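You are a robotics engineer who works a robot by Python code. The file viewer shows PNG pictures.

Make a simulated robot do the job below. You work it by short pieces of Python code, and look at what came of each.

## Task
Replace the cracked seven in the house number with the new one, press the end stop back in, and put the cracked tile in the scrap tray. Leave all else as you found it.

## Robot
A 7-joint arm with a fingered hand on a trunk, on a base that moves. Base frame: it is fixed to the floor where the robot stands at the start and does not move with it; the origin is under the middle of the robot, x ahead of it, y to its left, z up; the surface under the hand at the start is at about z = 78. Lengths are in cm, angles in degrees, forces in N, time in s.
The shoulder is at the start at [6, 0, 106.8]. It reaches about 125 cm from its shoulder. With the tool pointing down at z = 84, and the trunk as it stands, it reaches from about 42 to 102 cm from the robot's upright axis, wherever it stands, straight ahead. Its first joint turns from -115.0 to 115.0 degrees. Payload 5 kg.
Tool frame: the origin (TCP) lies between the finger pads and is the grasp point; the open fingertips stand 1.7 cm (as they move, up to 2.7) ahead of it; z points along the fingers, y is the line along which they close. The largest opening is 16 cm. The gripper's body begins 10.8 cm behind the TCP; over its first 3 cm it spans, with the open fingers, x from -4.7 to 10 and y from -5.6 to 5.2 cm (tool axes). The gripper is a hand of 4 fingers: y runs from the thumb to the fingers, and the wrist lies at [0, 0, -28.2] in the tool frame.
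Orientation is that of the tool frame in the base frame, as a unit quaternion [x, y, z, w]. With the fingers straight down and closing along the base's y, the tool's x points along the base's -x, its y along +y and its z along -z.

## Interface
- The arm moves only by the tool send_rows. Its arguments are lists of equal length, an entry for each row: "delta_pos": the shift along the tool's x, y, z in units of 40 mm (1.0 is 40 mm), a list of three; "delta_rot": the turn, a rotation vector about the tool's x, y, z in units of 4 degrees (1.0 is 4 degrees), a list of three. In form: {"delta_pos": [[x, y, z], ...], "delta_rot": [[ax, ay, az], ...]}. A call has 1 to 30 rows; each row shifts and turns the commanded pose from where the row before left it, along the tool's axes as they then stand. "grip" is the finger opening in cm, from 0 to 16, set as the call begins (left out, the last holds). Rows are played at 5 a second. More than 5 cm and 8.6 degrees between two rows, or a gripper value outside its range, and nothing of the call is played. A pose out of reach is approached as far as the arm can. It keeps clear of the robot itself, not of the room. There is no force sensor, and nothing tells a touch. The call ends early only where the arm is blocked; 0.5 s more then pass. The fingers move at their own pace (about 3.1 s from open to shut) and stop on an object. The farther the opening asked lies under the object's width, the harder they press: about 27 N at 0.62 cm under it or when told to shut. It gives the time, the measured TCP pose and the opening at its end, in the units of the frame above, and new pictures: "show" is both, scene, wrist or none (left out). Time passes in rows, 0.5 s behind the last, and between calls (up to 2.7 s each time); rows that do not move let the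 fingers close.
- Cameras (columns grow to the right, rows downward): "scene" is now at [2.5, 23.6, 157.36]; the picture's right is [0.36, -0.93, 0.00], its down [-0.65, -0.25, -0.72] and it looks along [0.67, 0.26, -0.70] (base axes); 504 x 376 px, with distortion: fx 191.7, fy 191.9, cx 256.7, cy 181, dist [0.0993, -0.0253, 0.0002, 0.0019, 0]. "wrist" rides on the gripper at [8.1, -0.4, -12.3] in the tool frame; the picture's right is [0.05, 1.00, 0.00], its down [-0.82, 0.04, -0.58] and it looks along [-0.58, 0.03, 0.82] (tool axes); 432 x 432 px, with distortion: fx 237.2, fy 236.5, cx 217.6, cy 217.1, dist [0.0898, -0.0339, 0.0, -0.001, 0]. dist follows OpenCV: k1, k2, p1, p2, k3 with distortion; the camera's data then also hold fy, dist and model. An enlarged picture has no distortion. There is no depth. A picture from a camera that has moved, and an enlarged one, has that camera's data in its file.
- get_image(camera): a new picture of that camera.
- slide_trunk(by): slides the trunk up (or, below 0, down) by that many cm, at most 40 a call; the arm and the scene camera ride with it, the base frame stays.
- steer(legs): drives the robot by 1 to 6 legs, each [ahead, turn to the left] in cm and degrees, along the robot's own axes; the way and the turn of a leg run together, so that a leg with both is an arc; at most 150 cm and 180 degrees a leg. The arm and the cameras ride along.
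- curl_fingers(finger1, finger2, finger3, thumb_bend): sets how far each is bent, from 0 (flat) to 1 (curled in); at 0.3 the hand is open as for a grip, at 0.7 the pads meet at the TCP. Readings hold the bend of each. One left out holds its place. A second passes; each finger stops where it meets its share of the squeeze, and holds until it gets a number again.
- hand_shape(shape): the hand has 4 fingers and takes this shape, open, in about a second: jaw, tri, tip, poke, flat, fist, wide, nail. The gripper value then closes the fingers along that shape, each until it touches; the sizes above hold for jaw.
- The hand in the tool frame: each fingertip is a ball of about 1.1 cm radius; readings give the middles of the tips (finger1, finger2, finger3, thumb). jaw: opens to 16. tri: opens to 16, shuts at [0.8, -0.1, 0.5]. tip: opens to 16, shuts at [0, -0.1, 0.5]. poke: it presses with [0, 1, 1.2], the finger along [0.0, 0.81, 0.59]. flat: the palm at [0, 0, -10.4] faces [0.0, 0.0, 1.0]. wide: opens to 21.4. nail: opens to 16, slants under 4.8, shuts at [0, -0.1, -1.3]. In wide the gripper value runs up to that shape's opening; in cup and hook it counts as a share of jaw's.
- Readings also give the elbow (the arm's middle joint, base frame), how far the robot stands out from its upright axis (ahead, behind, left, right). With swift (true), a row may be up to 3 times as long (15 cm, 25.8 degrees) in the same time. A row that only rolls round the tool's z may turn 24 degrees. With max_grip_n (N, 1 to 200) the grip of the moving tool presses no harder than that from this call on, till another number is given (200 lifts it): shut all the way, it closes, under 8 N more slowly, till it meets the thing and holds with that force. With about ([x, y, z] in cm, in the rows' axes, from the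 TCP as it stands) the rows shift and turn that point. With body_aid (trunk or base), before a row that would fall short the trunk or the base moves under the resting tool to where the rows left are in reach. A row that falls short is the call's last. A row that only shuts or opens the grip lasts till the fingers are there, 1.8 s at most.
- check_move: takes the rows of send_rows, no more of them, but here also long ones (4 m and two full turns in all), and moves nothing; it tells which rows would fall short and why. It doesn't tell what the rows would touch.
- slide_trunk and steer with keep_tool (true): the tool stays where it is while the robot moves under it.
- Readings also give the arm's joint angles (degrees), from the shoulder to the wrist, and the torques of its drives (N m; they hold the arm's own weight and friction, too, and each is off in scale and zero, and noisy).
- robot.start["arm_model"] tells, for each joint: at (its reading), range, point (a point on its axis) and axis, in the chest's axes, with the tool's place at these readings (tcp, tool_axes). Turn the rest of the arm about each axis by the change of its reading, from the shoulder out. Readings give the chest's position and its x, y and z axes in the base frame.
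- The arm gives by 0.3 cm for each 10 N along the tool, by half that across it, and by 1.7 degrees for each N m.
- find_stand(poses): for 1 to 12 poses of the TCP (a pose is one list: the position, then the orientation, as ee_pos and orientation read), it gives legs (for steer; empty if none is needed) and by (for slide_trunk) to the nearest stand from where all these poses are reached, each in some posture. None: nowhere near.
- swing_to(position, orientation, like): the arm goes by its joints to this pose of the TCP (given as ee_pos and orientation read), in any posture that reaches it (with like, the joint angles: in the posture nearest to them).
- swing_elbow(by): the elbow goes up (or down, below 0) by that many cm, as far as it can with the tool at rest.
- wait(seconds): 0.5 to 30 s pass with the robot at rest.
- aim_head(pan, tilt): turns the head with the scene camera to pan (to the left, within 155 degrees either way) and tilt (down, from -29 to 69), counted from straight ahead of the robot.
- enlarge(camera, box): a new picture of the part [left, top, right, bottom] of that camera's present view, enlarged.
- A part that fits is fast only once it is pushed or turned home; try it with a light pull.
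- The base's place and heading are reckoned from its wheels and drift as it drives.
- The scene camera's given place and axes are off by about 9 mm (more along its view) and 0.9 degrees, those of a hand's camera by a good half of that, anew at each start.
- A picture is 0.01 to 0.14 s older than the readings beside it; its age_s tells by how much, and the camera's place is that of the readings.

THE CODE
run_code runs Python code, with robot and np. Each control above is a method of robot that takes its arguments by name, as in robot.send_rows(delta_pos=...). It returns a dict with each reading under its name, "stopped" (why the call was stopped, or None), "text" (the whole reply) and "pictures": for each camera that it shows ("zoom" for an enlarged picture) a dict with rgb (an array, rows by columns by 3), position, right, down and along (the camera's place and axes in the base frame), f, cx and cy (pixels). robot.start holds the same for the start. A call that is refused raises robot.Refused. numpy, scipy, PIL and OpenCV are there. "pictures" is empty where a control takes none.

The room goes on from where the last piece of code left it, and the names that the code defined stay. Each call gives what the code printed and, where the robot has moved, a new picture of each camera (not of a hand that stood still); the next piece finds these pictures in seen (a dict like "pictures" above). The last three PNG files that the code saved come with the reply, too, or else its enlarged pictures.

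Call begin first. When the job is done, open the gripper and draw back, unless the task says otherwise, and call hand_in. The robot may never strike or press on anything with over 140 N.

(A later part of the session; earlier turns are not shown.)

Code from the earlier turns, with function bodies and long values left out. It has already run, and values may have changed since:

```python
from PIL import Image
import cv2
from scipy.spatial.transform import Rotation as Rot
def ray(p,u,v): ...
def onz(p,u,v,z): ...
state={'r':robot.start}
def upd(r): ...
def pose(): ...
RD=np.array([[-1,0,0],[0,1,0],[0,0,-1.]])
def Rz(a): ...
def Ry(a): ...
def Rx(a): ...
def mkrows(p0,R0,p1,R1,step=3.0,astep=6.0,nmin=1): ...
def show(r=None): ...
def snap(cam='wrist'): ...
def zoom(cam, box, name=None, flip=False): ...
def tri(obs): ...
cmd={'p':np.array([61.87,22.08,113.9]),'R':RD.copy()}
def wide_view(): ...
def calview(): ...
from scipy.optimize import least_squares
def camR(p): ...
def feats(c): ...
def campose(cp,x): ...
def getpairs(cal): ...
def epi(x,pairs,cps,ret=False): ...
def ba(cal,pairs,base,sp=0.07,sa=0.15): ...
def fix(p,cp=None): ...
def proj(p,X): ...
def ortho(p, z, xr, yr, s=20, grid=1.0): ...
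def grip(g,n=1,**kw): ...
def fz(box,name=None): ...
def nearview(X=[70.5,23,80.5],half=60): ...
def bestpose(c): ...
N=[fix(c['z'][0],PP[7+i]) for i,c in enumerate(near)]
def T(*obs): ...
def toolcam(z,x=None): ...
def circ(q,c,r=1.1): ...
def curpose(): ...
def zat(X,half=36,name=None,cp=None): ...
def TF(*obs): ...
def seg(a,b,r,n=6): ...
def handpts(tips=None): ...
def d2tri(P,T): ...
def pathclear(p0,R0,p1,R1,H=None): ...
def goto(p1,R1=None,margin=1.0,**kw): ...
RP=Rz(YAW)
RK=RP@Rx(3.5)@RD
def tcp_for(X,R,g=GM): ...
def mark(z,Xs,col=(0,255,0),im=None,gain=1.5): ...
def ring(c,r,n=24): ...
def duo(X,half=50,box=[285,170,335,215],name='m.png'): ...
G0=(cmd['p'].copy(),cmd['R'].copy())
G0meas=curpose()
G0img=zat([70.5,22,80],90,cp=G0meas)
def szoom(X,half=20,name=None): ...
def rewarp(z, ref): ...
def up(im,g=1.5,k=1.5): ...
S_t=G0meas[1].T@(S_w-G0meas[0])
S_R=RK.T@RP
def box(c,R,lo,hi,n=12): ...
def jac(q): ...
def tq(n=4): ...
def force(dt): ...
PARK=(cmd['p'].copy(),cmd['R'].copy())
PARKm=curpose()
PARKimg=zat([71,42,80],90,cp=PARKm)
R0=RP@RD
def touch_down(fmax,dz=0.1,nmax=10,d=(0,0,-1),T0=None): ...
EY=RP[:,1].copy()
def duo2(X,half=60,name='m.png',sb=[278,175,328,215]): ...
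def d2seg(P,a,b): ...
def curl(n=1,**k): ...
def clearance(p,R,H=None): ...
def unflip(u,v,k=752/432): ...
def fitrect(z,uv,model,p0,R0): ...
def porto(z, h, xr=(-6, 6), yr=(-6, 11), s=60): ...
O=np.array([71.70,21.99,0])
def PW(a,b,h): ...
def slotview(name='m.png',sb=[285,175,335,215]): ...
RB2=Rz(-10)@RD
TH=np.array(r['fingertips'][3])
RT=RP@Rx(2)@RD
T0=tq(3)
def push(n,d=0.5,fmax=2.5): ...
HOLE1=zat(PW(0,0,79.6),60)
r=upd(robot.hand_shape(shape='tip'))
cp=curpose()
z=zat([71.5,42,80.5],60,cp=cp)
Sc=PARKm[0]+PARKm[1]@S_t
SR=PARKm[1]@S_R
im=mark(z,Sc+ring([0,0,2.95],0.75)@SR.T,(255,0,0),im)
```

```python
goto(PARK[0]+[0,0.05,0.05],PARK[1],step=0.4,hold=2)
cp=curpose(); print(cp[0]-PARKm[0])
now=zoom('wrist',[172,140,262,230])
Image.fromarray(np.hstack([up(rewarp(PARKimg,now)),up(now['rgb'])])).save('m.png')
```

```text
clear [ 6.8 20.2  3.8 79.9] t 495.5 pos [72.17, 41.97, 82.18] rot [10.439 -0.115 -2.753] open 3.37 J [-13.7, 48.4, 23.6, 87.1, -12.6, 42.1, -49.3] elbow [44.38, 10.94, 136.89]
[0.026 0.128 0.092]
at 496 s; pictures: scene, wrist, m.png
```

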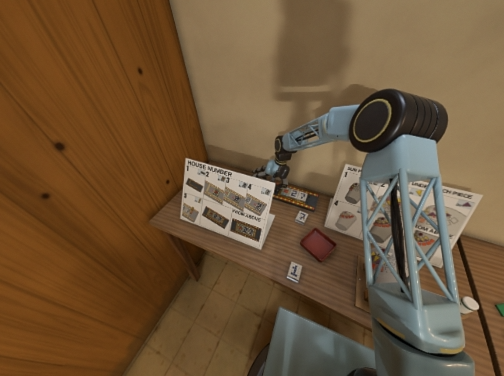

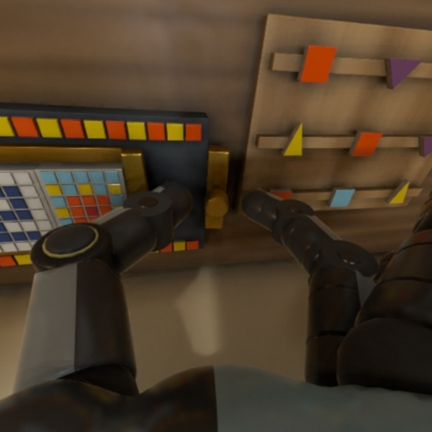

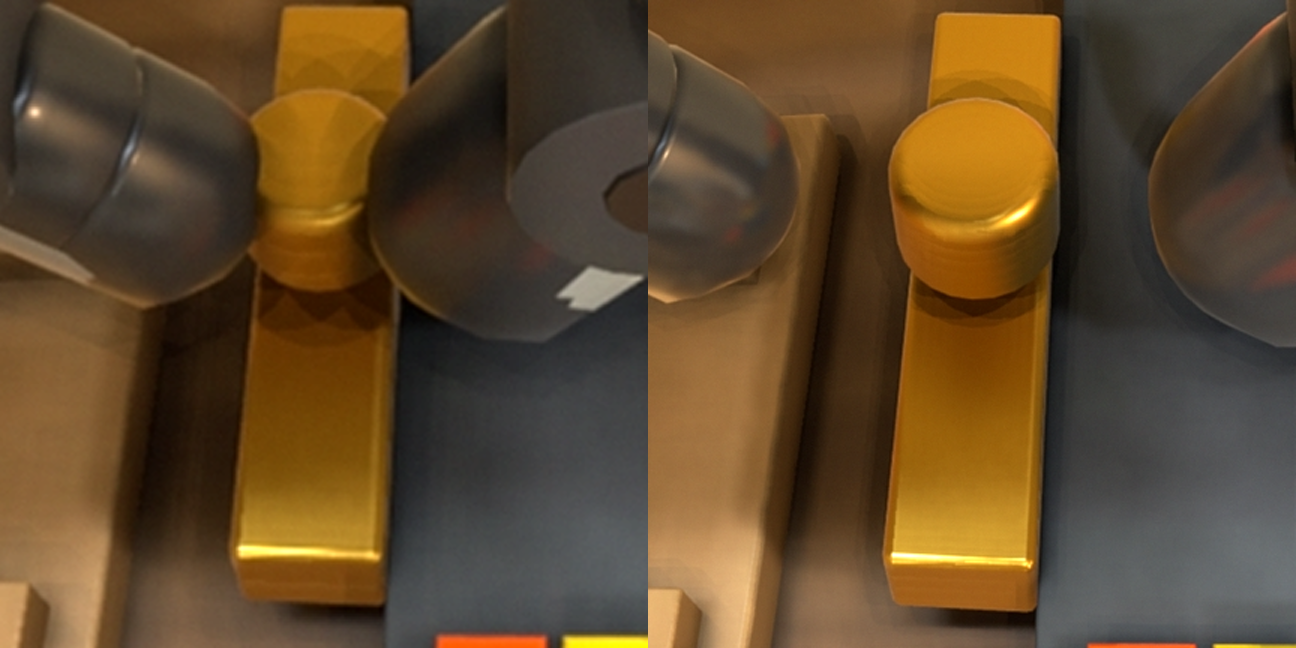

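```python
goto(cmd['p']+[0,0,-0.06],step=0.1,hold=1)
grip(2.0,n=3)
grip(0,n=6,max_grip_n=22)
goto(cmd['p']+[0,0.15,0.5],step=0.15)
goto(cmd['p']+[0,0.1,2.0],step=0.4)
goto(cmd['p']+[0,-0.5,3.0],step=0.8,hold=1)
now=zoom('wrist',[172,140,262,230]); print(state['r']['fingertips'])
Image.fromarray(np.hstack([up(rewarp(G0img,now)),up(now['rgb'])])).save('m.png')
```

```text
clear [ 6.8 20.3  3.8 79.8] t 496.0 pos [72.18, 41.99, 82.15] rot [10.563 -0.115 -2.756] open 3.37 J [-13.7, 48.4, 23.6, 87.1, -12.6, 42.1, -49.3] elbow [44.38, 10.94, 136.89]
open 1.92 tips [[2.99, 12.38, -1.5], [0.03, 2.1, 0.64], [-2.98, 12.51, -1.51], [-0.04, -2.27, 0.58]] bend [0.02, 0.65, 0.02, 0.66]
open 1.16 tips [[2.98, 9.46, 0.54], [0.0, 1.47, 0.6], [-2.98, 9.72, 0.35], [-0.03, -1.68, 0.35]] bend [0.27, 0.68, 0.25, 0.67]
clear [ 6.8 20.3  3.8 80.1] t 501.1 pos [72.09, 41.97, 82.65] rot [10.439 -0.115 -2.753] open 1.16 J [-13.7, 48.0, 23.7, 87.2, -12.5, 42.4, -49.1] elbow [44.05, 11.02, 137.23]
clear [ 6.8 20.5  3.8 80.7] t 502.6 pos [72.2, 42.11, 84.82] rot [10.563 -0.115 -2.756] open 1.16 J [-13.5, 46.8, 24.2, 86.5, -12.1, 44.2, -49.3] elbow [43.66, 11.09, 138.11]
clear [ 7.  20.8  3.8 82.8] t 503.8 pos [72.23, 41.65, 87.58] rot [10.563 -0.115 -2.756] open 1.16 J [-12.6, 44.7, 24.9, 86.5, -11.4, 46.5, -49.7] elbow [42.52, 10.07, 139.5]
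[[2.95, 9.41, 0.49], [0.0, 1.47, 0.6], [-3.06, 9.46, 0.37], [-0.03, -1.68, 0.35]]
at 504 s; pictures: scene, wrist, m.png
```

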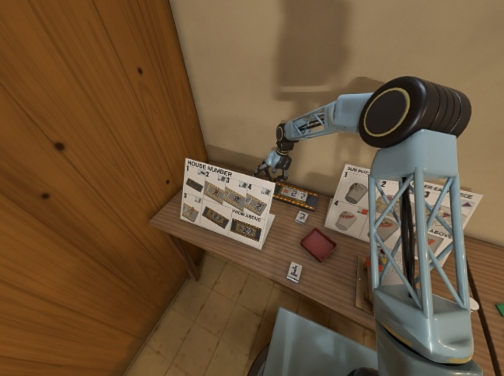

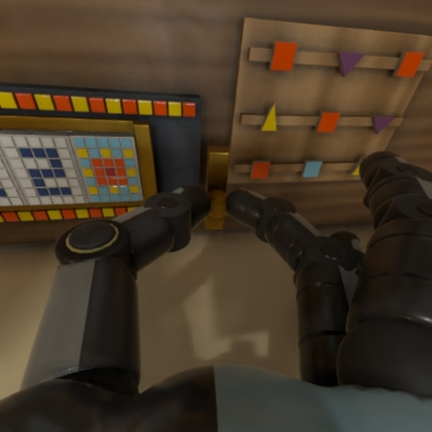

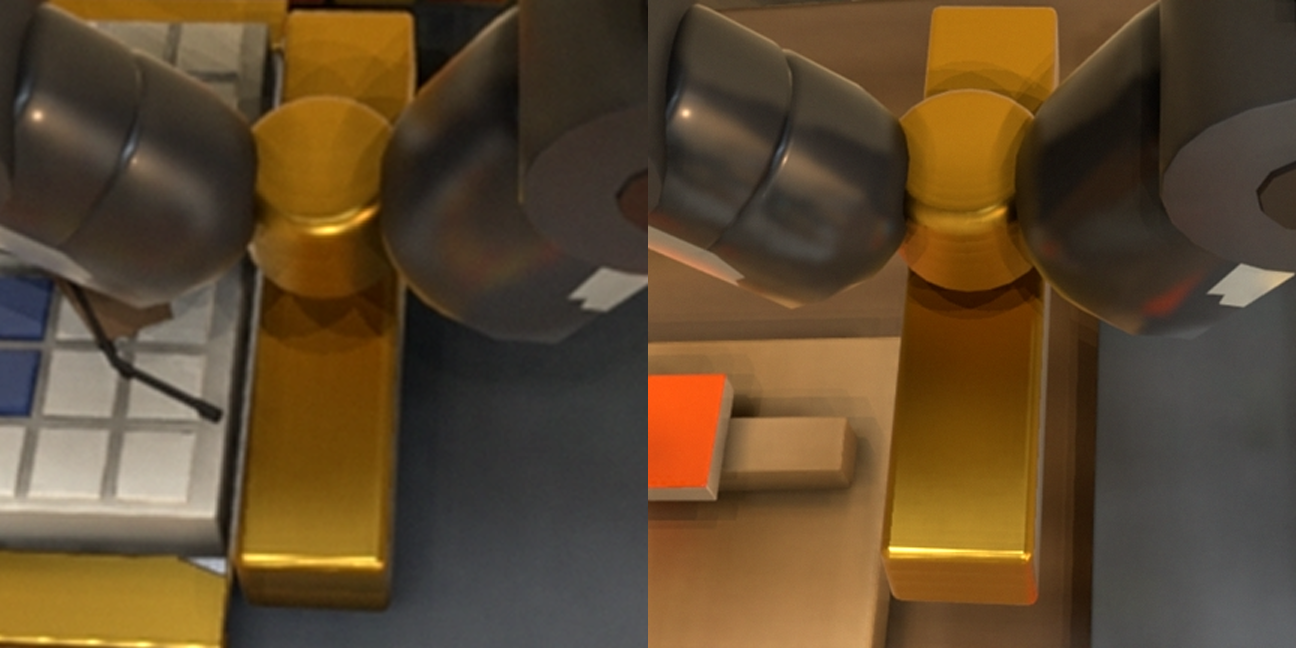

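```python
from scipy.ndimage import map_coordinates, gaussian_filter
from scipy.optimize import minimize
aa,bb=np.meshgrid(np.arange(-5.3,-4.0,0.04),np.arange(-4.0,4.5,0.04))
STRIP=O+np.c_[aa.ravel(),bb.ravel(),0*aa.ravel()]@RP.T+[0,0,79.7]
def samp(z,d=np.zeros(3),yaw=0,sig=1.0):
    if 'g' not in z: z['g']=gaussian_filter(z['rgb'][...,0].astype(float),sig)
    q=dict(z); q['position']=z['position']+d
    c=STRIP.mean(0); uv=proj(q,(STRIP-c)@Rz(yaw).T+c); v=map_coordinates(z['g'],[uv[:,1],uv[:,0]],order=1,mode='nearest'); return (v-v.mean())/v.std()
REFS=samp(G0img)
def locate(z):
    s=least_squares(lambda x:samp(z,x[:3],x[3])-REFS,np.zeros(4),diff_step=None,x_scale=[.1,.1,.1,.5],jac='3-point')
    print('   fix',s.x,'rms',np.sqrt(np.mean(s.fun**2)).round(2)); return s.x[:3]
def rel():
    cp=curpose(); z=zat([70,22,80],90,cp=cp); d=locate(z)
    e=cp[0]+d-G0meas[0]; print('   hand minus seated pose (plate axes)',RP.T@e,'rot',np.degrees(Rot.from_matrix(cp[1]@G0meas[1].T).as_rotvec())); return e,z
goto([71.7,30,88],RK,step=2,astep=3)
goto(G0[0]+[-0.1,0,4],RK,step=1.5)
goto(G0[0]+[-0.15,0,1.4],RK,step=0.5,hold=2)
e,z=rel()
Image.fromarray(np.hstack([porto(G0img,79.7,(-6,6),(-5,6),60),porto(z,79.7,(-6,6),(-5,6),60)])).save('m.png')
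```

```text
clear [ 7.1 11.5  3.8 85.6] t 505.4 pos [71.64, 30.03, 88.12] rot [ 3.554  0.229 -2.752] open 1.16 J [-7.8, 39.8, 22.1, 93.5, -14.2, 48.4, -52.9] elbow [40.5, 6.44, 142.45]
clear [ 9.5  3.4  4.2 85.1] t 507.1 pos [71.69, 21.88, 86.94] rot [ 3.554  0.344 -2.752] open 1.16 J [-1.0, 38.2, 22.1, 98.3, -14.1, 45.5, -58.8] elbow [40.15, 2.26, 143.45]
clear [11.9  3.3  4.2 82.5] t 508.8 pos [71.65, 21.95, 84.35] rot [ 3.554  0.344 -2.752] open 1.16 J [-1.6, 40.1, 21.4, 98.9, -14.9, 43.2, -58.2] elbow [41.13, 2.36, 142.38]
   fix [-0.017 -0.016  0.115 -0.047] rms 0.05
   hand minus seated pose (plate axes) [ 0.042 -0.029  1.597] rot [ 0.016  0.143 -0.021]
at 509 s; pictures: scene, wrist, m.png
```

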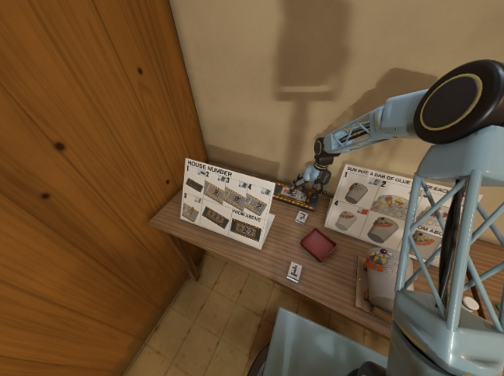

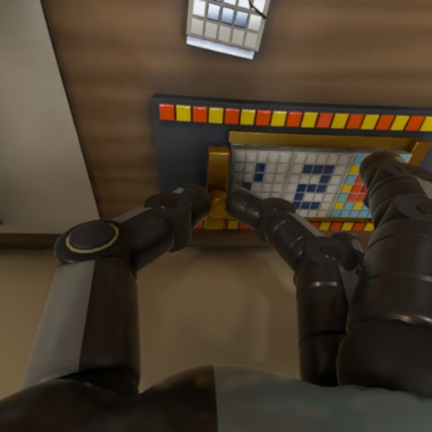

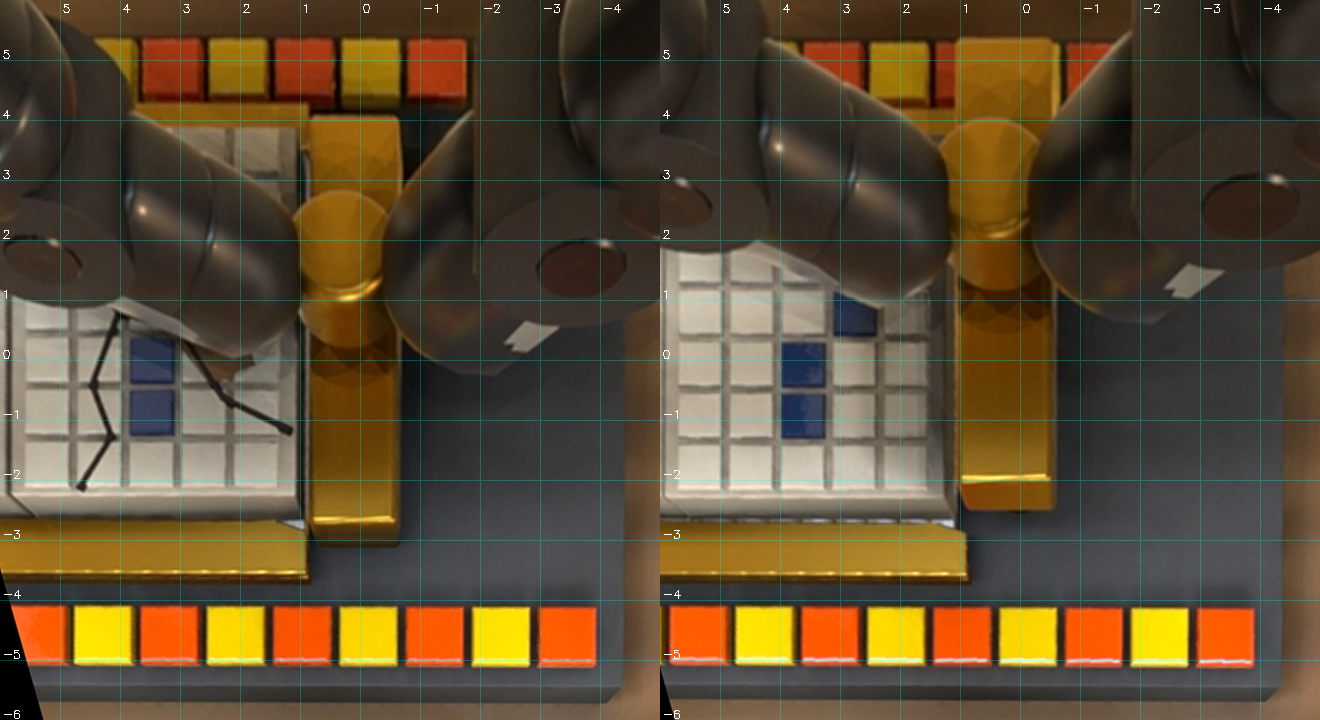

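```python
TGT=RP@np.array([-0.03,-0.03,0])
def trim(e,dz):
    d=(TGT-e)*0.7; d[2]=dz; goto(cmd['p']+d,step=0.1,hold=2,quiet=True)
trim(e,-0.4); e,z=rel(); T0=tq(4)
for i in range(4):
    trim(e,-0.15); f=force(tq(2)-T0); print('F',f); e,z=rel()
    if f[2]>2.5: break
z=duo([70.5,22,80.5],50,[290,180,330,210])
```

```text
fix [ 0.043 -0.096  0.086 -0.03 ] rms 0.05
   hand minus seated pose (plate axes) [ 0.005 -0.124  1.213] rot [0.006 0.121 0.004]
F [-0.007  0.131  0.012]
   fix [ 0.027  0.041  0.088 -0.041] rms 0.05
   hand minus seated pose (plate axes) [-0.104 -0.041  1.01 ] rot [-0.008  0.164 -0.007]
F [ 0.     0.061 -0.01 ]
   fix [-0.042  0.001  0.107 -0.09 ] rms 0.05
   hand minus seated pose (plate axes) [-0.041 -0.108  0.912] rot [-0.018  0.149 -0.05 ]
F [ 0.385  0.307 -0.554]
   fix [-0.027  0.003  0.031 -0.036] rms 0.04
   hand minus seated pose (plate axes) [-0.016 -0.057  0.689] rot [ 0.009  0.176 -0.005]
F [-0.34   0.143 -0.079]
   fix [-0.064  0.03   0.06  -0.082] rms 0.05
   hand minus seated pose (plate axes) [ 0.075 -0.001  0.528] rot [-0.006  0.136 -0.048]
pose err [ 0.117 -0.118  0.093] [0.028 0.266 0.   ] tq [0.76, -30.79, 3.58, -13.82, -0.24, -0.09, -0.3]
at 520 s; pictures: scene, wrist, m.png
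```

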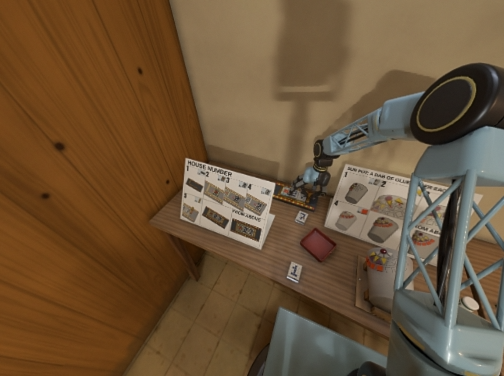

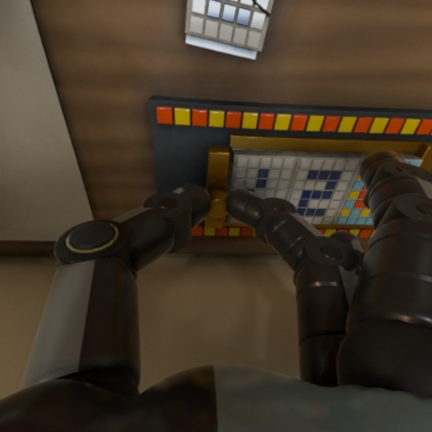

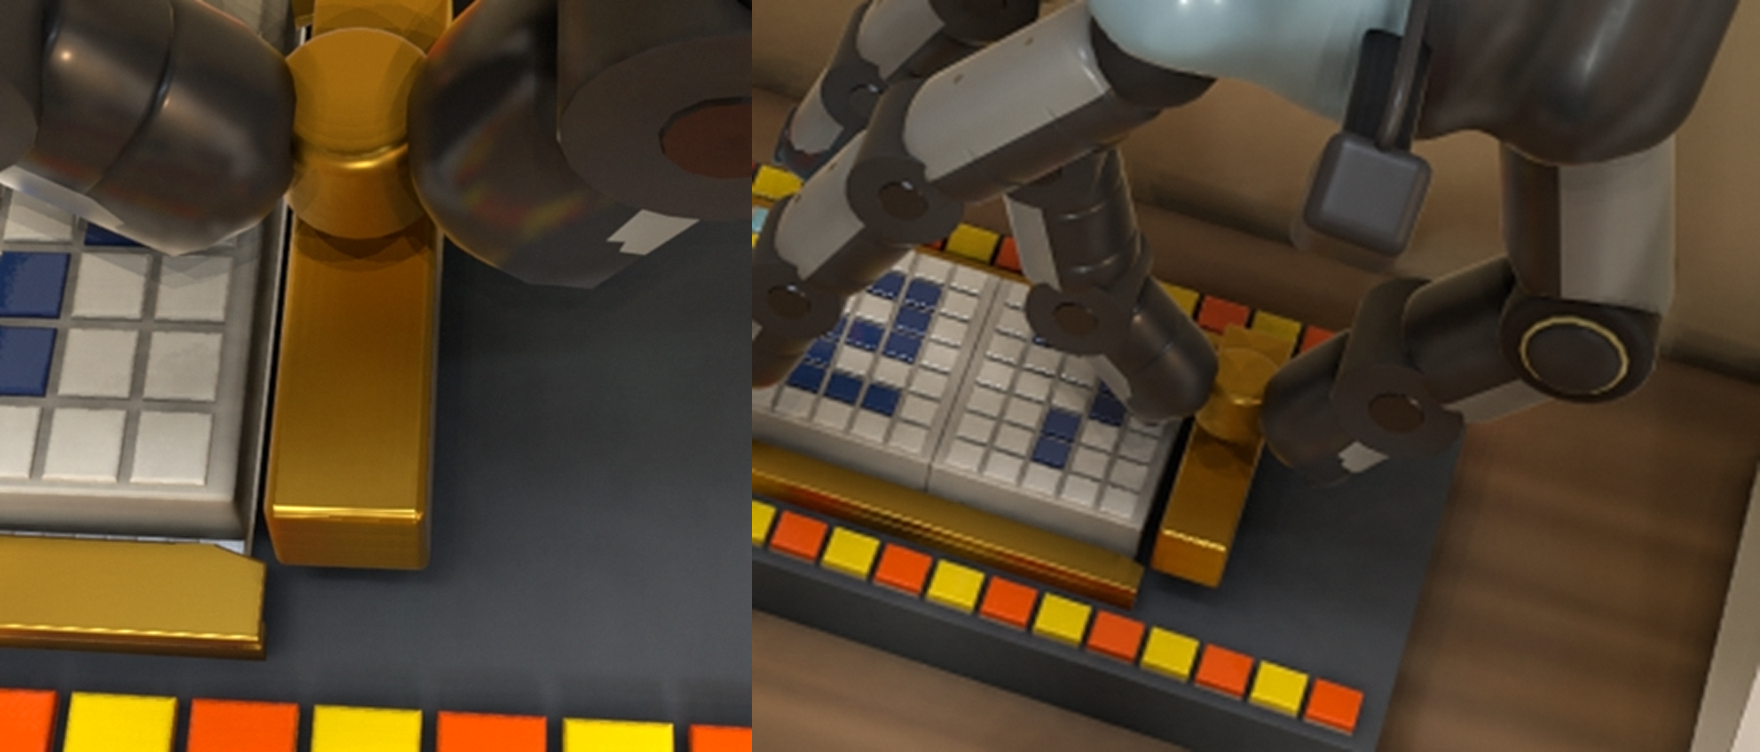

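```python
for i in range(7):
    goto(cmd['p']+[-0.015,0,-0.12],step=0.1,hold=2,quiet=True); f=force(tq(2)-T0); print('F',f); e,z=rel()
    if f[2]>7 or e[2]<-0.08: break
now=zoom('wrist',[157,105,277,225])
Image.fromarray(np.hstack([up(rewarp(G0img,now),k=2),up(now['rgb'],k=2)])).save('m.png')
```

```text
F [-0.044 -0.088  0.321]
   fix [-0.018  0.006  0.031 -0.054] rms 0.04
   hand minus seated pose (plate axes) [-0.005 -0.024  0.481] rot [-0.033  0.124 -0.016]
F [ 0.326 -0.911  0.046]
   fix [ 0.03   0.031  0.051 -0.024] rms 0.04
   hand minus seated pose (plate axes) [-0.031  0.067  0.316] rot [-0.044  0.15   0.006]
F [ 0.141 -0.377  0.63 ]
   fix [ 0.017 -0.016  0.106 -0.034] rms 0.04
   hand minus seated pose (plate axes) [-0.11   0.033  0.251] rot [-0.034  0.138 -0.017]
F [ 0.293 -0.607 -0.064]
   fix [-0.055 -0.013  0.09   0.008] rms 0.04
   hand minus seated pose (plate axes) [-0.098  0.044  0.095] rot [-0.062  0.103  0.023]
F [ 0.03  -0.616  0.232]
   fix [-0.05  -0.011  0.103  0.007] rms 0.04
   hand minus seated pose (plate axes) [-0.087  0.047  0.047] rot [-0.063  0.103  0.024]
F [1.69  0.267 2.975]
   fix [-0.075  0.057  0.082  0.038] rms 0.04
   hand minus seated pose (plate axes) [-0.132  0.031  0.002] rot [0.042 0.067 0.034]
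F [1.01  0.063 4.496]
   fix [-0.07   0.064  0.099  0.039] rms 0.04
   hand minus seated pose (plate axes) [-0.122  0.044 -0.016] rot [0.055 0.068 0.038]
at 533 s; pictures: scene, wrist, m.png
```

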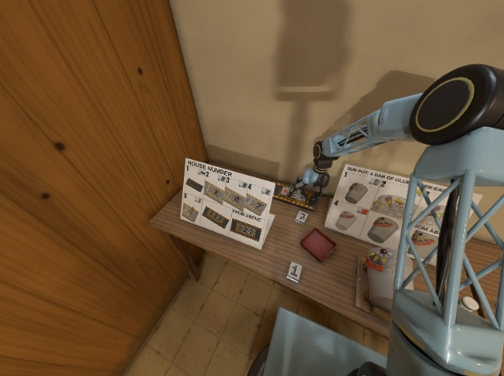

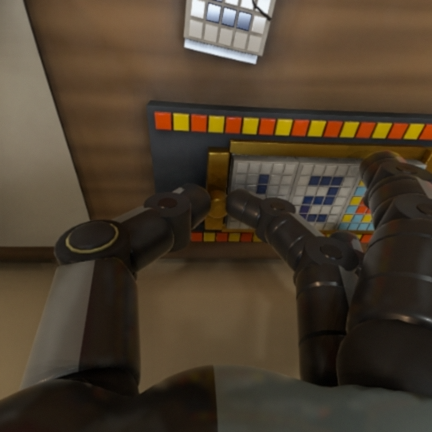

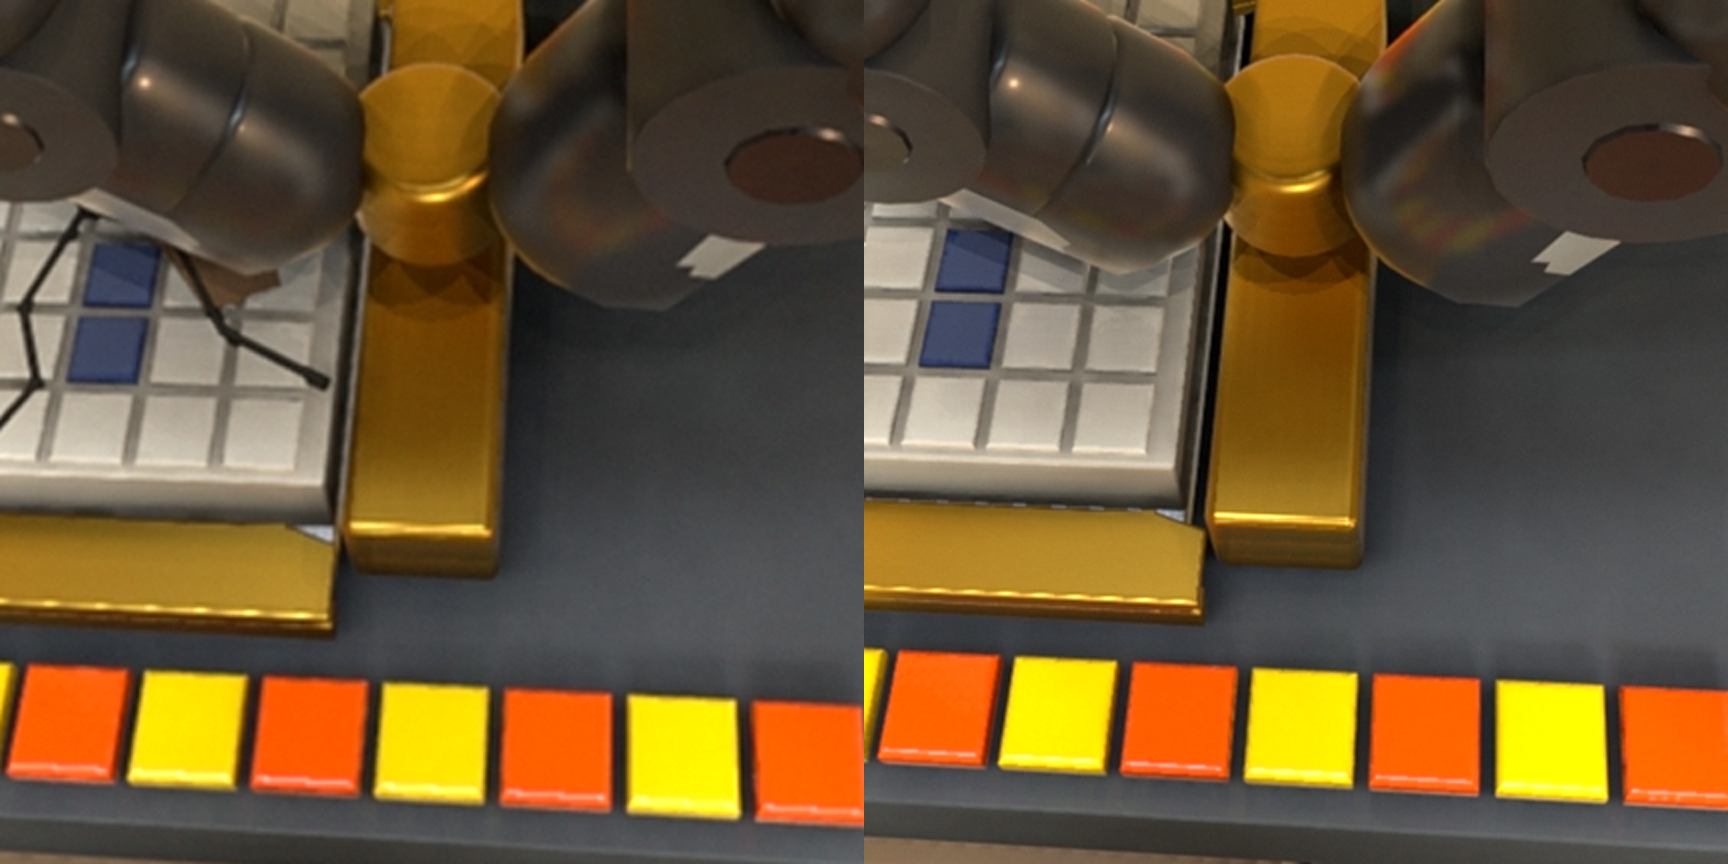

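```python
goto(cmd['p']+[0.06,0,0.2],step=0.1,hold=1)
grip(3.0,n=4)
goto(cmd['p']+[0,0,2.5],step=0.5)
goto([71.68,22.05,85.6],R0,step=0.5,astep=2)
grip(0,n=8,max_grip_n=22)
goto([71.68,22.05,84.7],R0,step=0.3,hold=2)
e,z=rel(); 
T0=touch_down(3,nmax=8,dz=0.12)
z=duo([71.6,22,82],50,[290,175,330,205])
```

```text
clear [11.   3.5  4.3 80.6] t 534.4 pos [71.51, 21.96, 82.7] rot [ 3.439  0.459 -2.752] open 1.18 J [-1.9, 41.2, 21.0, 99.2, -15.4, 41.7, -57.8] elbow [41.83, 2.93, 141.32]
open 3.11 tips [[2.97, 12.52, -1.49], [-0.06, 2.79, 0.66], [-3.05, 12.36, -1.46], [0.01, -2.84, 0.47]] bend [0.01, 0.61, 0.02, 0.62]
clear [11.7  3.5  4.3 80.8] t 538.2 pos [71.63, 22.24, 85.25] rot [ 3.44   0.344 -2.637] open 3.16 J [-1.5, 39.4, 21.6, 98.9, -14.7, 43.7, -58.2] elbow [40.47, 2.38, 142.86]
clear [13.   3.5  4.1 83.2] t 539.0 pos [71.6, 22.12, 85.83] rot [ 0.229  0.115 -2.635] open 3.16 J [-4.3, 39.1, 19.7, 97.8, -16.8, 46.2, -55.7] elbow [40.51, 4.08, 142.87]
open 0.0 tips [[2.97, 9.47, 0.44], [-0.04, 0.58, 0.61], [-3.02, 9.51, 0.41], [-0.04, -1.1, 0.32]] bend [0.27, 0.72, 0.27, 0.71]
clear [11.9  4.6  4.1 83. ] t 543.4 pos [71.65, 22.15, 84.91] rot [ 0.115  0.229 -2.635] open 0.0 J [-4.5, 39.8, 19.4, 97.8, -17.0, 45.5, -55.5] elbow [40.52, 4.26, 142.42]
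   fix [-0.017  0.004  0.033  0.006] rms 0.06
   hand minus seated pose (plate axes) [0.032 0.143 2.128] rot [-3.423  0.214  0.019]
[71.68 22.05 84.58] err [-0.053  0.112  0.154] F [ 0.207  0.186 -0.071]
[71.68 22.05 84.46] err [-0.073  0.1    0.182] F [ 0.28   0.243 -0.036]
[71.68 22.05 84.34] err [-0.107  0.012  0.141] F [ 0.302  0.153 -0.073]
[71.68 22.05 84.22] err [-0.026 -0.012  0.148] F [0.098 0.108 0.264]
[71.68 22.05 84.1 ] err [-0.026 -0.012  0.241] F [-0.043 -0.29   1.988]
[71.68 22.05 83.98] err [ 0.001 -0.009  0.327] F [2.026 0.294 3.783]
pose err [ 0.001 -0.009  0.327] [0.165 0.024 0.046] tq [-0.08, -27.7, 3.04, -10.49, -0.14, 0.32, -0.31]
at 555 s; pictures: scene, wrist, m.png
```

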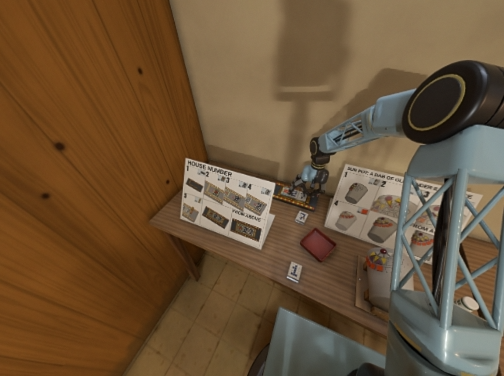

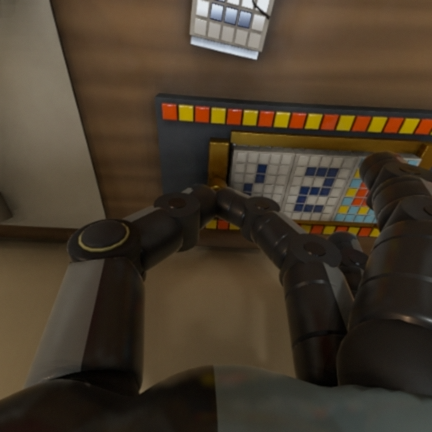

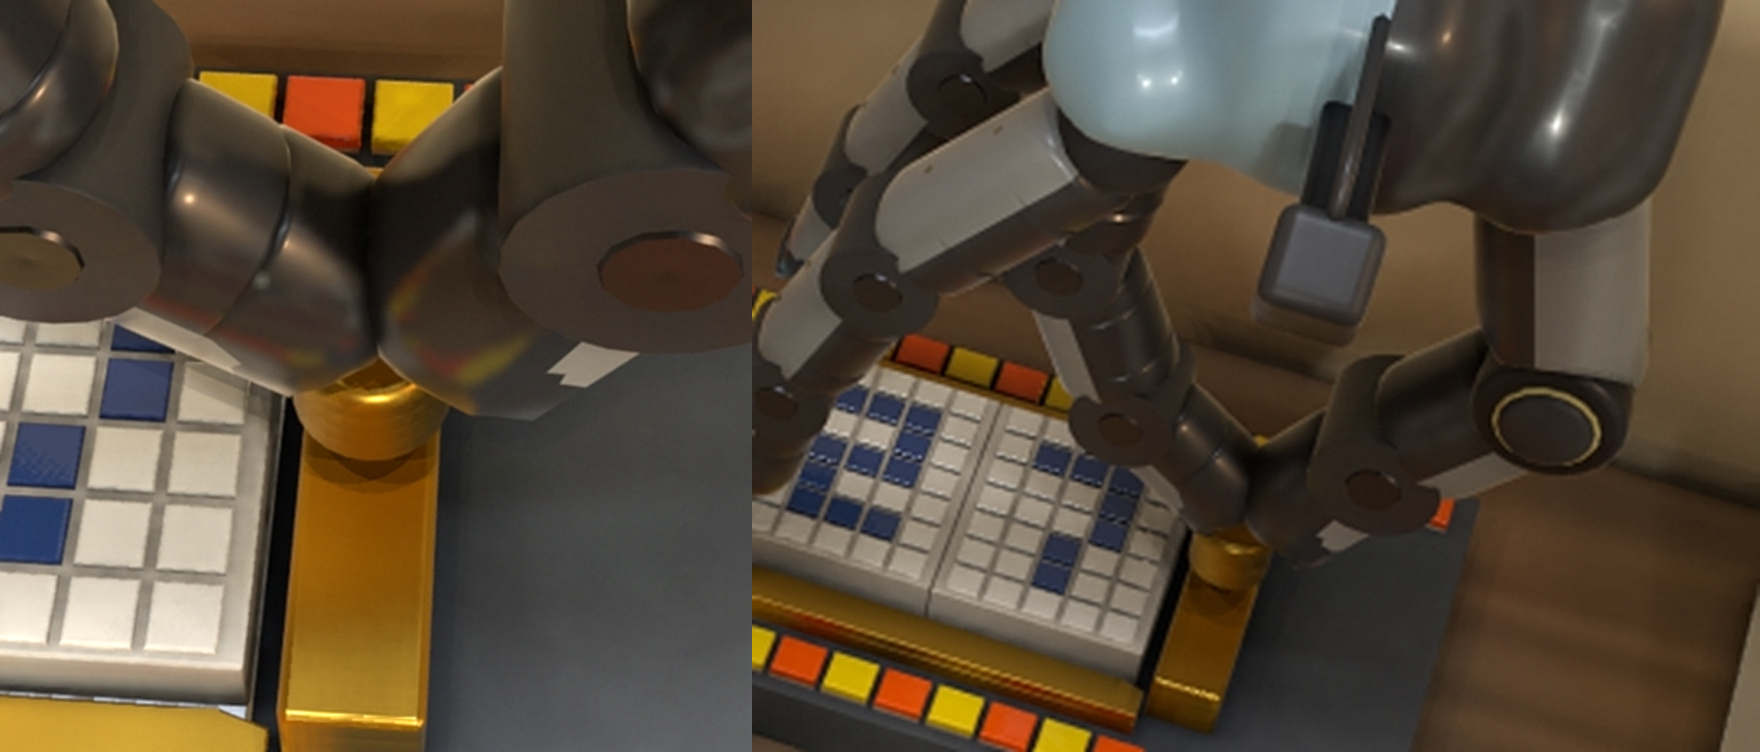

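```python
sbox=[296,186,322,206]
s0=zoom('scene',sbox)
for i in range(7):
    goto(cmd['p']+[0,0,-0.13],step=0.1,hold=1,quiet=True); f=force(tq(2)-T0); print('F',f,state['r']['ee_pos'],state['r']['fingertips'][1],state['r']['fingertips'][3])
    if f[2]>17: break
s1=zoom('scene',sbox)
Image.fromarray(np.hstack([cv2.resize(np.clip(s['rgb']*1.4,0,255).astype(np.uint8),None,fx=1.8,fy=1.8,interpolation=cv2.INTER_CUBIC) for s in (s0,s1)])).save('m.png')
```

```text
F [-0.126 -0.05   5.25 ] [71.59, 22.11, 84.33] [-0.02, 0.5, 0.52] [-0.04, -1.1, 0.32]
F [1.809 0.253 7.846] [71.58, 22.12, 84.32] [-0.02, 0.5, 0.52] [-0.04, -1.1, 0.32]
F [-0.395 -0.009  8.924] [71.59, 22.14, 84.31] [-0.02, 0.5, 0.52] [-0.04, -1.1, 0.32]
F [-1.72   0.874 11.058] [71.59, 22.14, 84.3] [-0.02, 0.5, 0.52] [-0.04, -1.1, 0.32]
F [-1.93   0.767 14.057] [71.7, 22.14, 84.26] [-0.02, 0.5, 0.52] [-0.04, -1.1, 0.32]
F [-2.17   0.83  16.305] [71.7, 22.15, 84.25] [-0.02, 0.5, 0.52] [-0.04, -1.1, 0.32]
F [-2.588  1.101 18.085] [71.7, 22.16, 84.23] [-0.02, 0.5, 0.52] [-0.04, -1.1, 0.32]
at 567 s; pictures: scene, wrist, m.png
```

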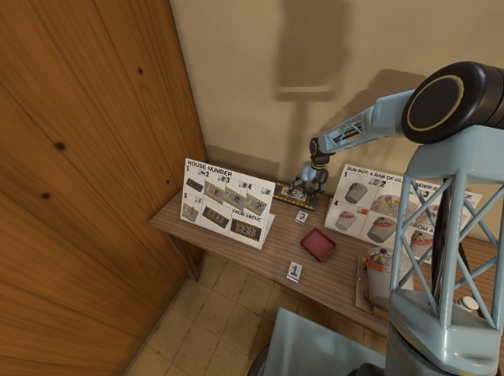

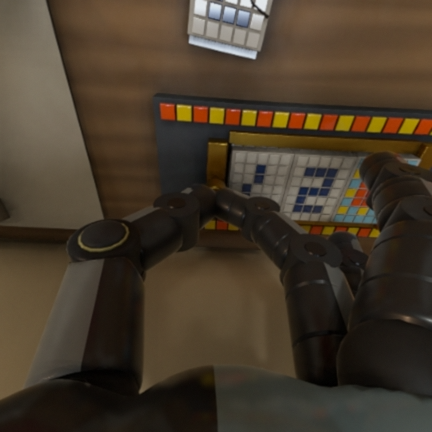

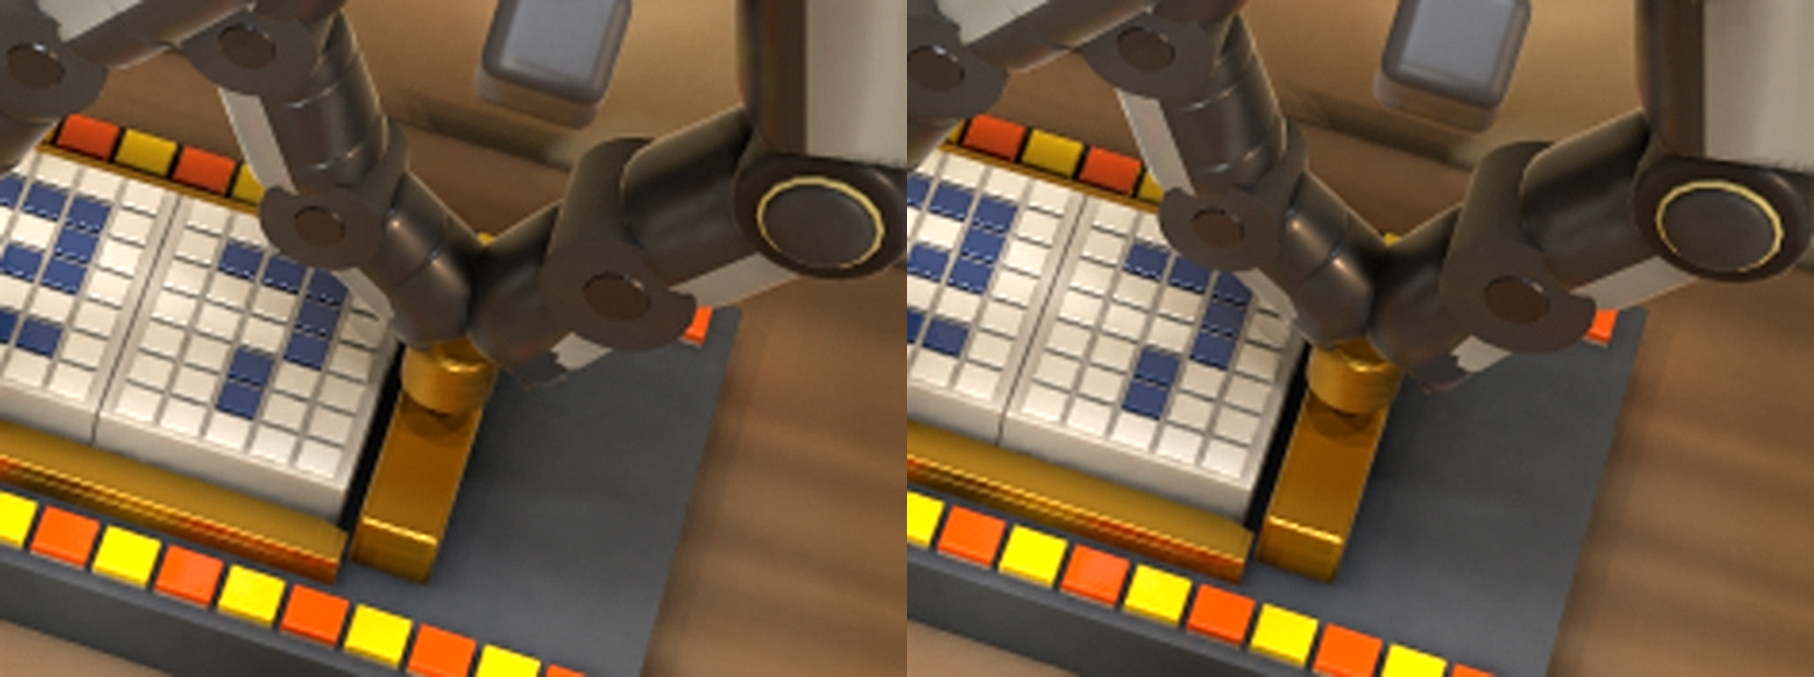

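```python
goto(cmd['p']+[0,0,1.5],step=0.3)
goto(cmd['p']+[0,0.5,3],step=1)
grip(7,n=8)
ims=[]
for k,(p,R) in ((1,([70,23,90],RD)),(3,([66,24,88],Ry(-25)@RD))):
    goto(p,R,step=2,astep=4,hold=3)
    cp=curpose(); z=zat([70.5,23,80.5],60,cp=cp)
    ims.append(np.vstack([porto(N[k],79.7,(-6,7),(-4,7),38),porto(z,79.7,(-6,7),(-4,7),38)]))
    if k==3: big=np.hstack([up(N[k]['rgb'],1.4,2),up(z['rgb'],1.4,2)])
Image.fromarray(np.hstack(ims)).save('m2.png'); Image.fromarray(big).save('m.png')
```

```text
clear [11.2  4.6  4.1 81.5] t 568.5 pos [71.64, 22.19, 84.87] rot [ 0.115  0.115 -2.635] open 0.0 J [-4.5, 39.8, 19.4, 97.9, -17.1, 45.4, -55.5] elbow [40.86, 4.21, 142.7]
clear [11.9  4.6  4.1 83.1] t 569.7 pos [71.69, 22.54, 87.82] rot [ 0.115  0.115 -2.635] open 0.0 J [-4.3, 37.8, 20.2, 97.1, -16.2, 48.1, -55.7] elbow [39.41, 4.32, 143.54]
open 6.94 tips [[3.06, 12.49, -1.45], [0.02, 4.44, 0.61], [-2.96, 12.41, -1.42], [0.05, -4.69, 0.4]] bend [0.02, 0.53, 0.01, 0.53]
clear [11.1  3.   4.2 86. ] t 573.4 pos [70.06, 23.08, 90.32] rot [0.115 0.115 0.   ] open 6.94 J [-3.8, 34.9, 21.6, 99.0, -15.9, 49.2, -57.7] elbow [37.65, 3.86, 145.39]
clear [ 5.8  2.9  6.5 86.3] t 576.0 pos [65.95, 23.94, 88.37] rot [  0.231 -24.822   0.115] open 6.95 J [-24.1, 25.1, 2.8, 122.0, -49.5, 15.6, -17.6] elbow [29.02, 10.56, 150.04]
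at 576 s; pictures: scene, wrist, m2.png, m.png
```

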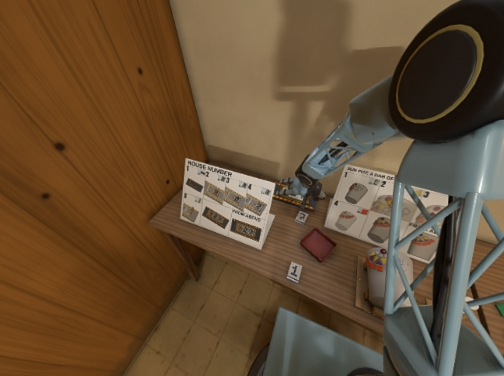

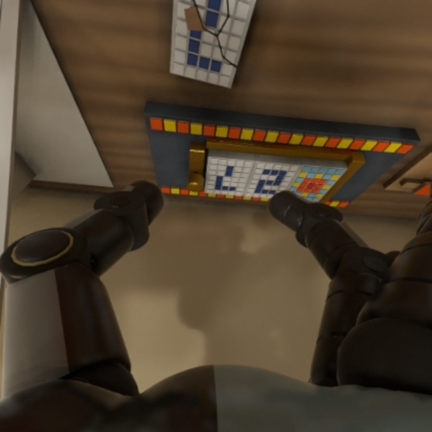

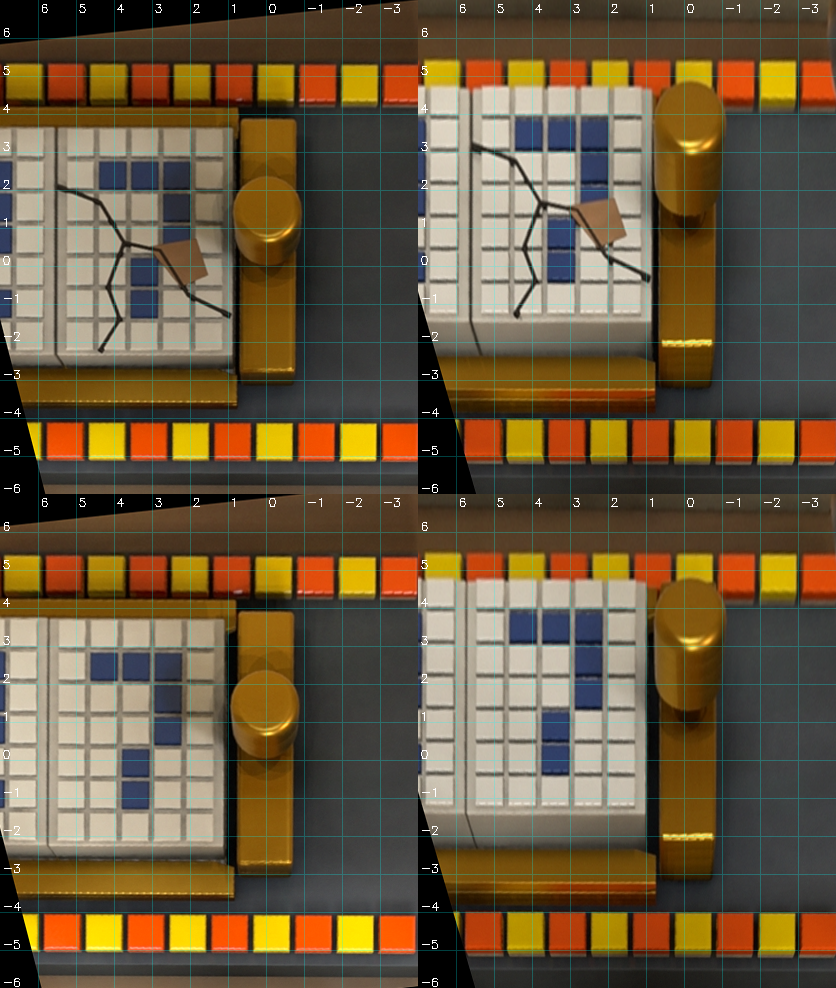

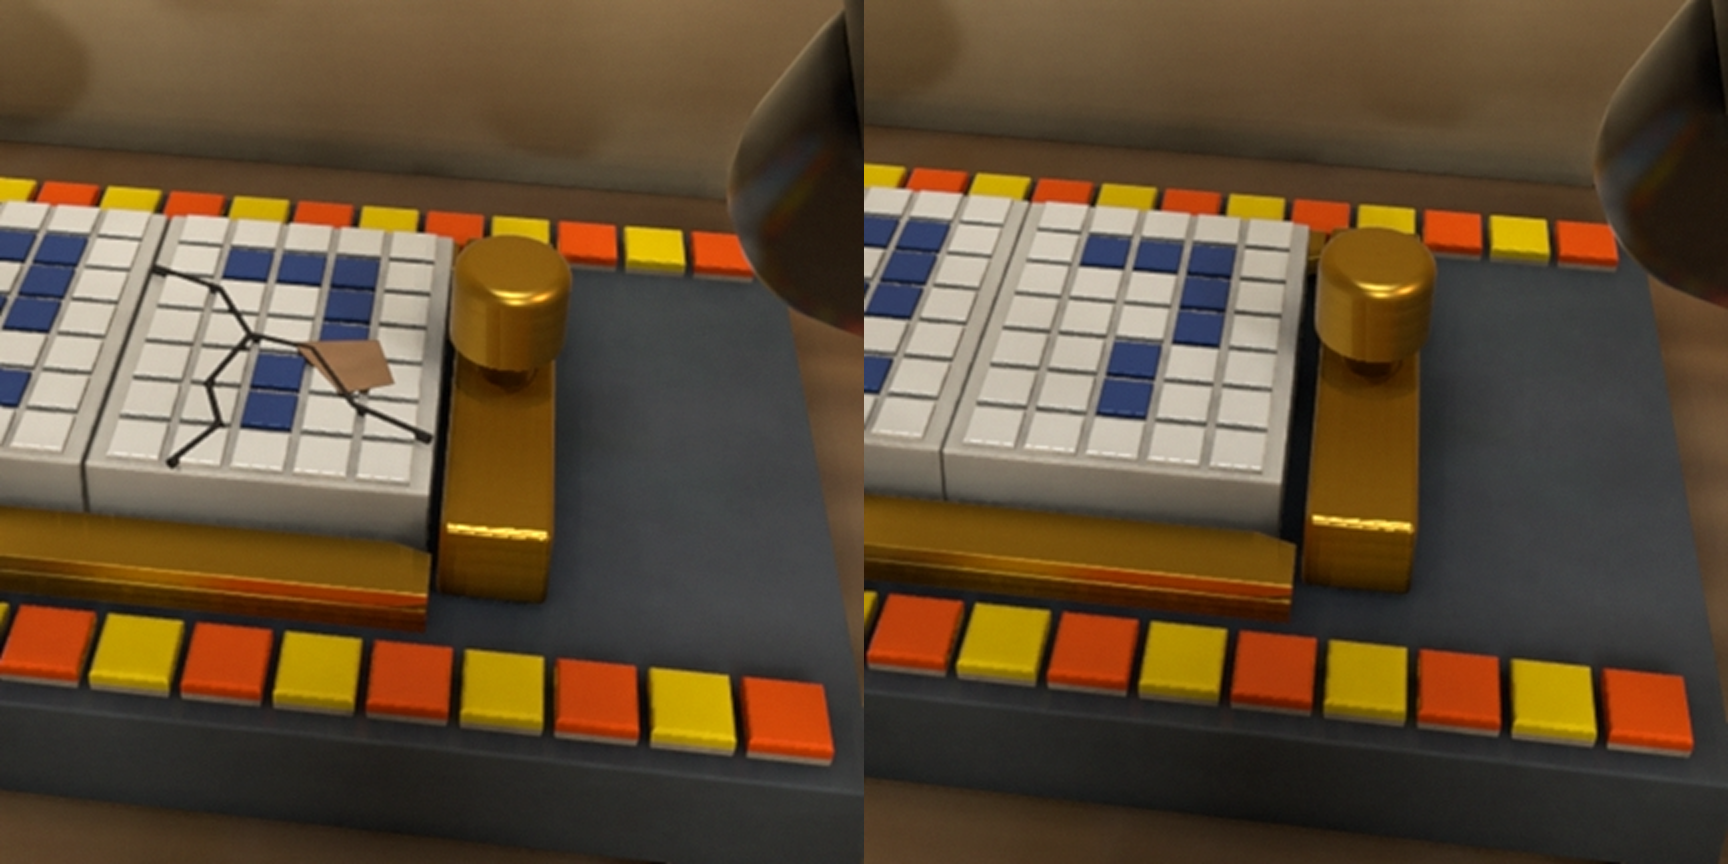

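```python
goto([62,23,87],RB2,step=2,astep=4)
grip(5.3,n=3)
goto([60.7,23,84.5],RB2,step=1,hold=2)
C2=zat([60.5,23,79.4],60)
Image.fromarray(ortho(C2,79.35,(56,65),(18.5,27.5),80)).save('m.png')
```

```text
clear [ 5.4  4.2 12.2 85.3] t 577.9 pos [62.05, 23.02, 87.21] rot [-0.23   0.115 -9.642] open 6.95 J [-2.5, 31.3, 25.0, 111.7, -19.7, 41.2, -40.8] elbow [35.14, 3.12, 147.16]
open 5.33 tips [[3.07, 12.24, -1.33], [-0.07, 3.68, 0.53], [-2.97, 12.25, -1.2], [0.0, -3.87, 0.41]] bend [0.02, 0.57, 0.03, 0.57]
clear [ 4.2  5.1 13.  82.8] t 580.7 pos [60.53, 22.92, 84.8] rot [-0.23   0.    -9.756] open 5.33 J [-2.5, 32.4, 25.3, 114.0, -21.9, 38.4, -38.5] elbow [35.73, 2.83, 146.77]
at 581 s; pictures: scene, wrist, m.png
```

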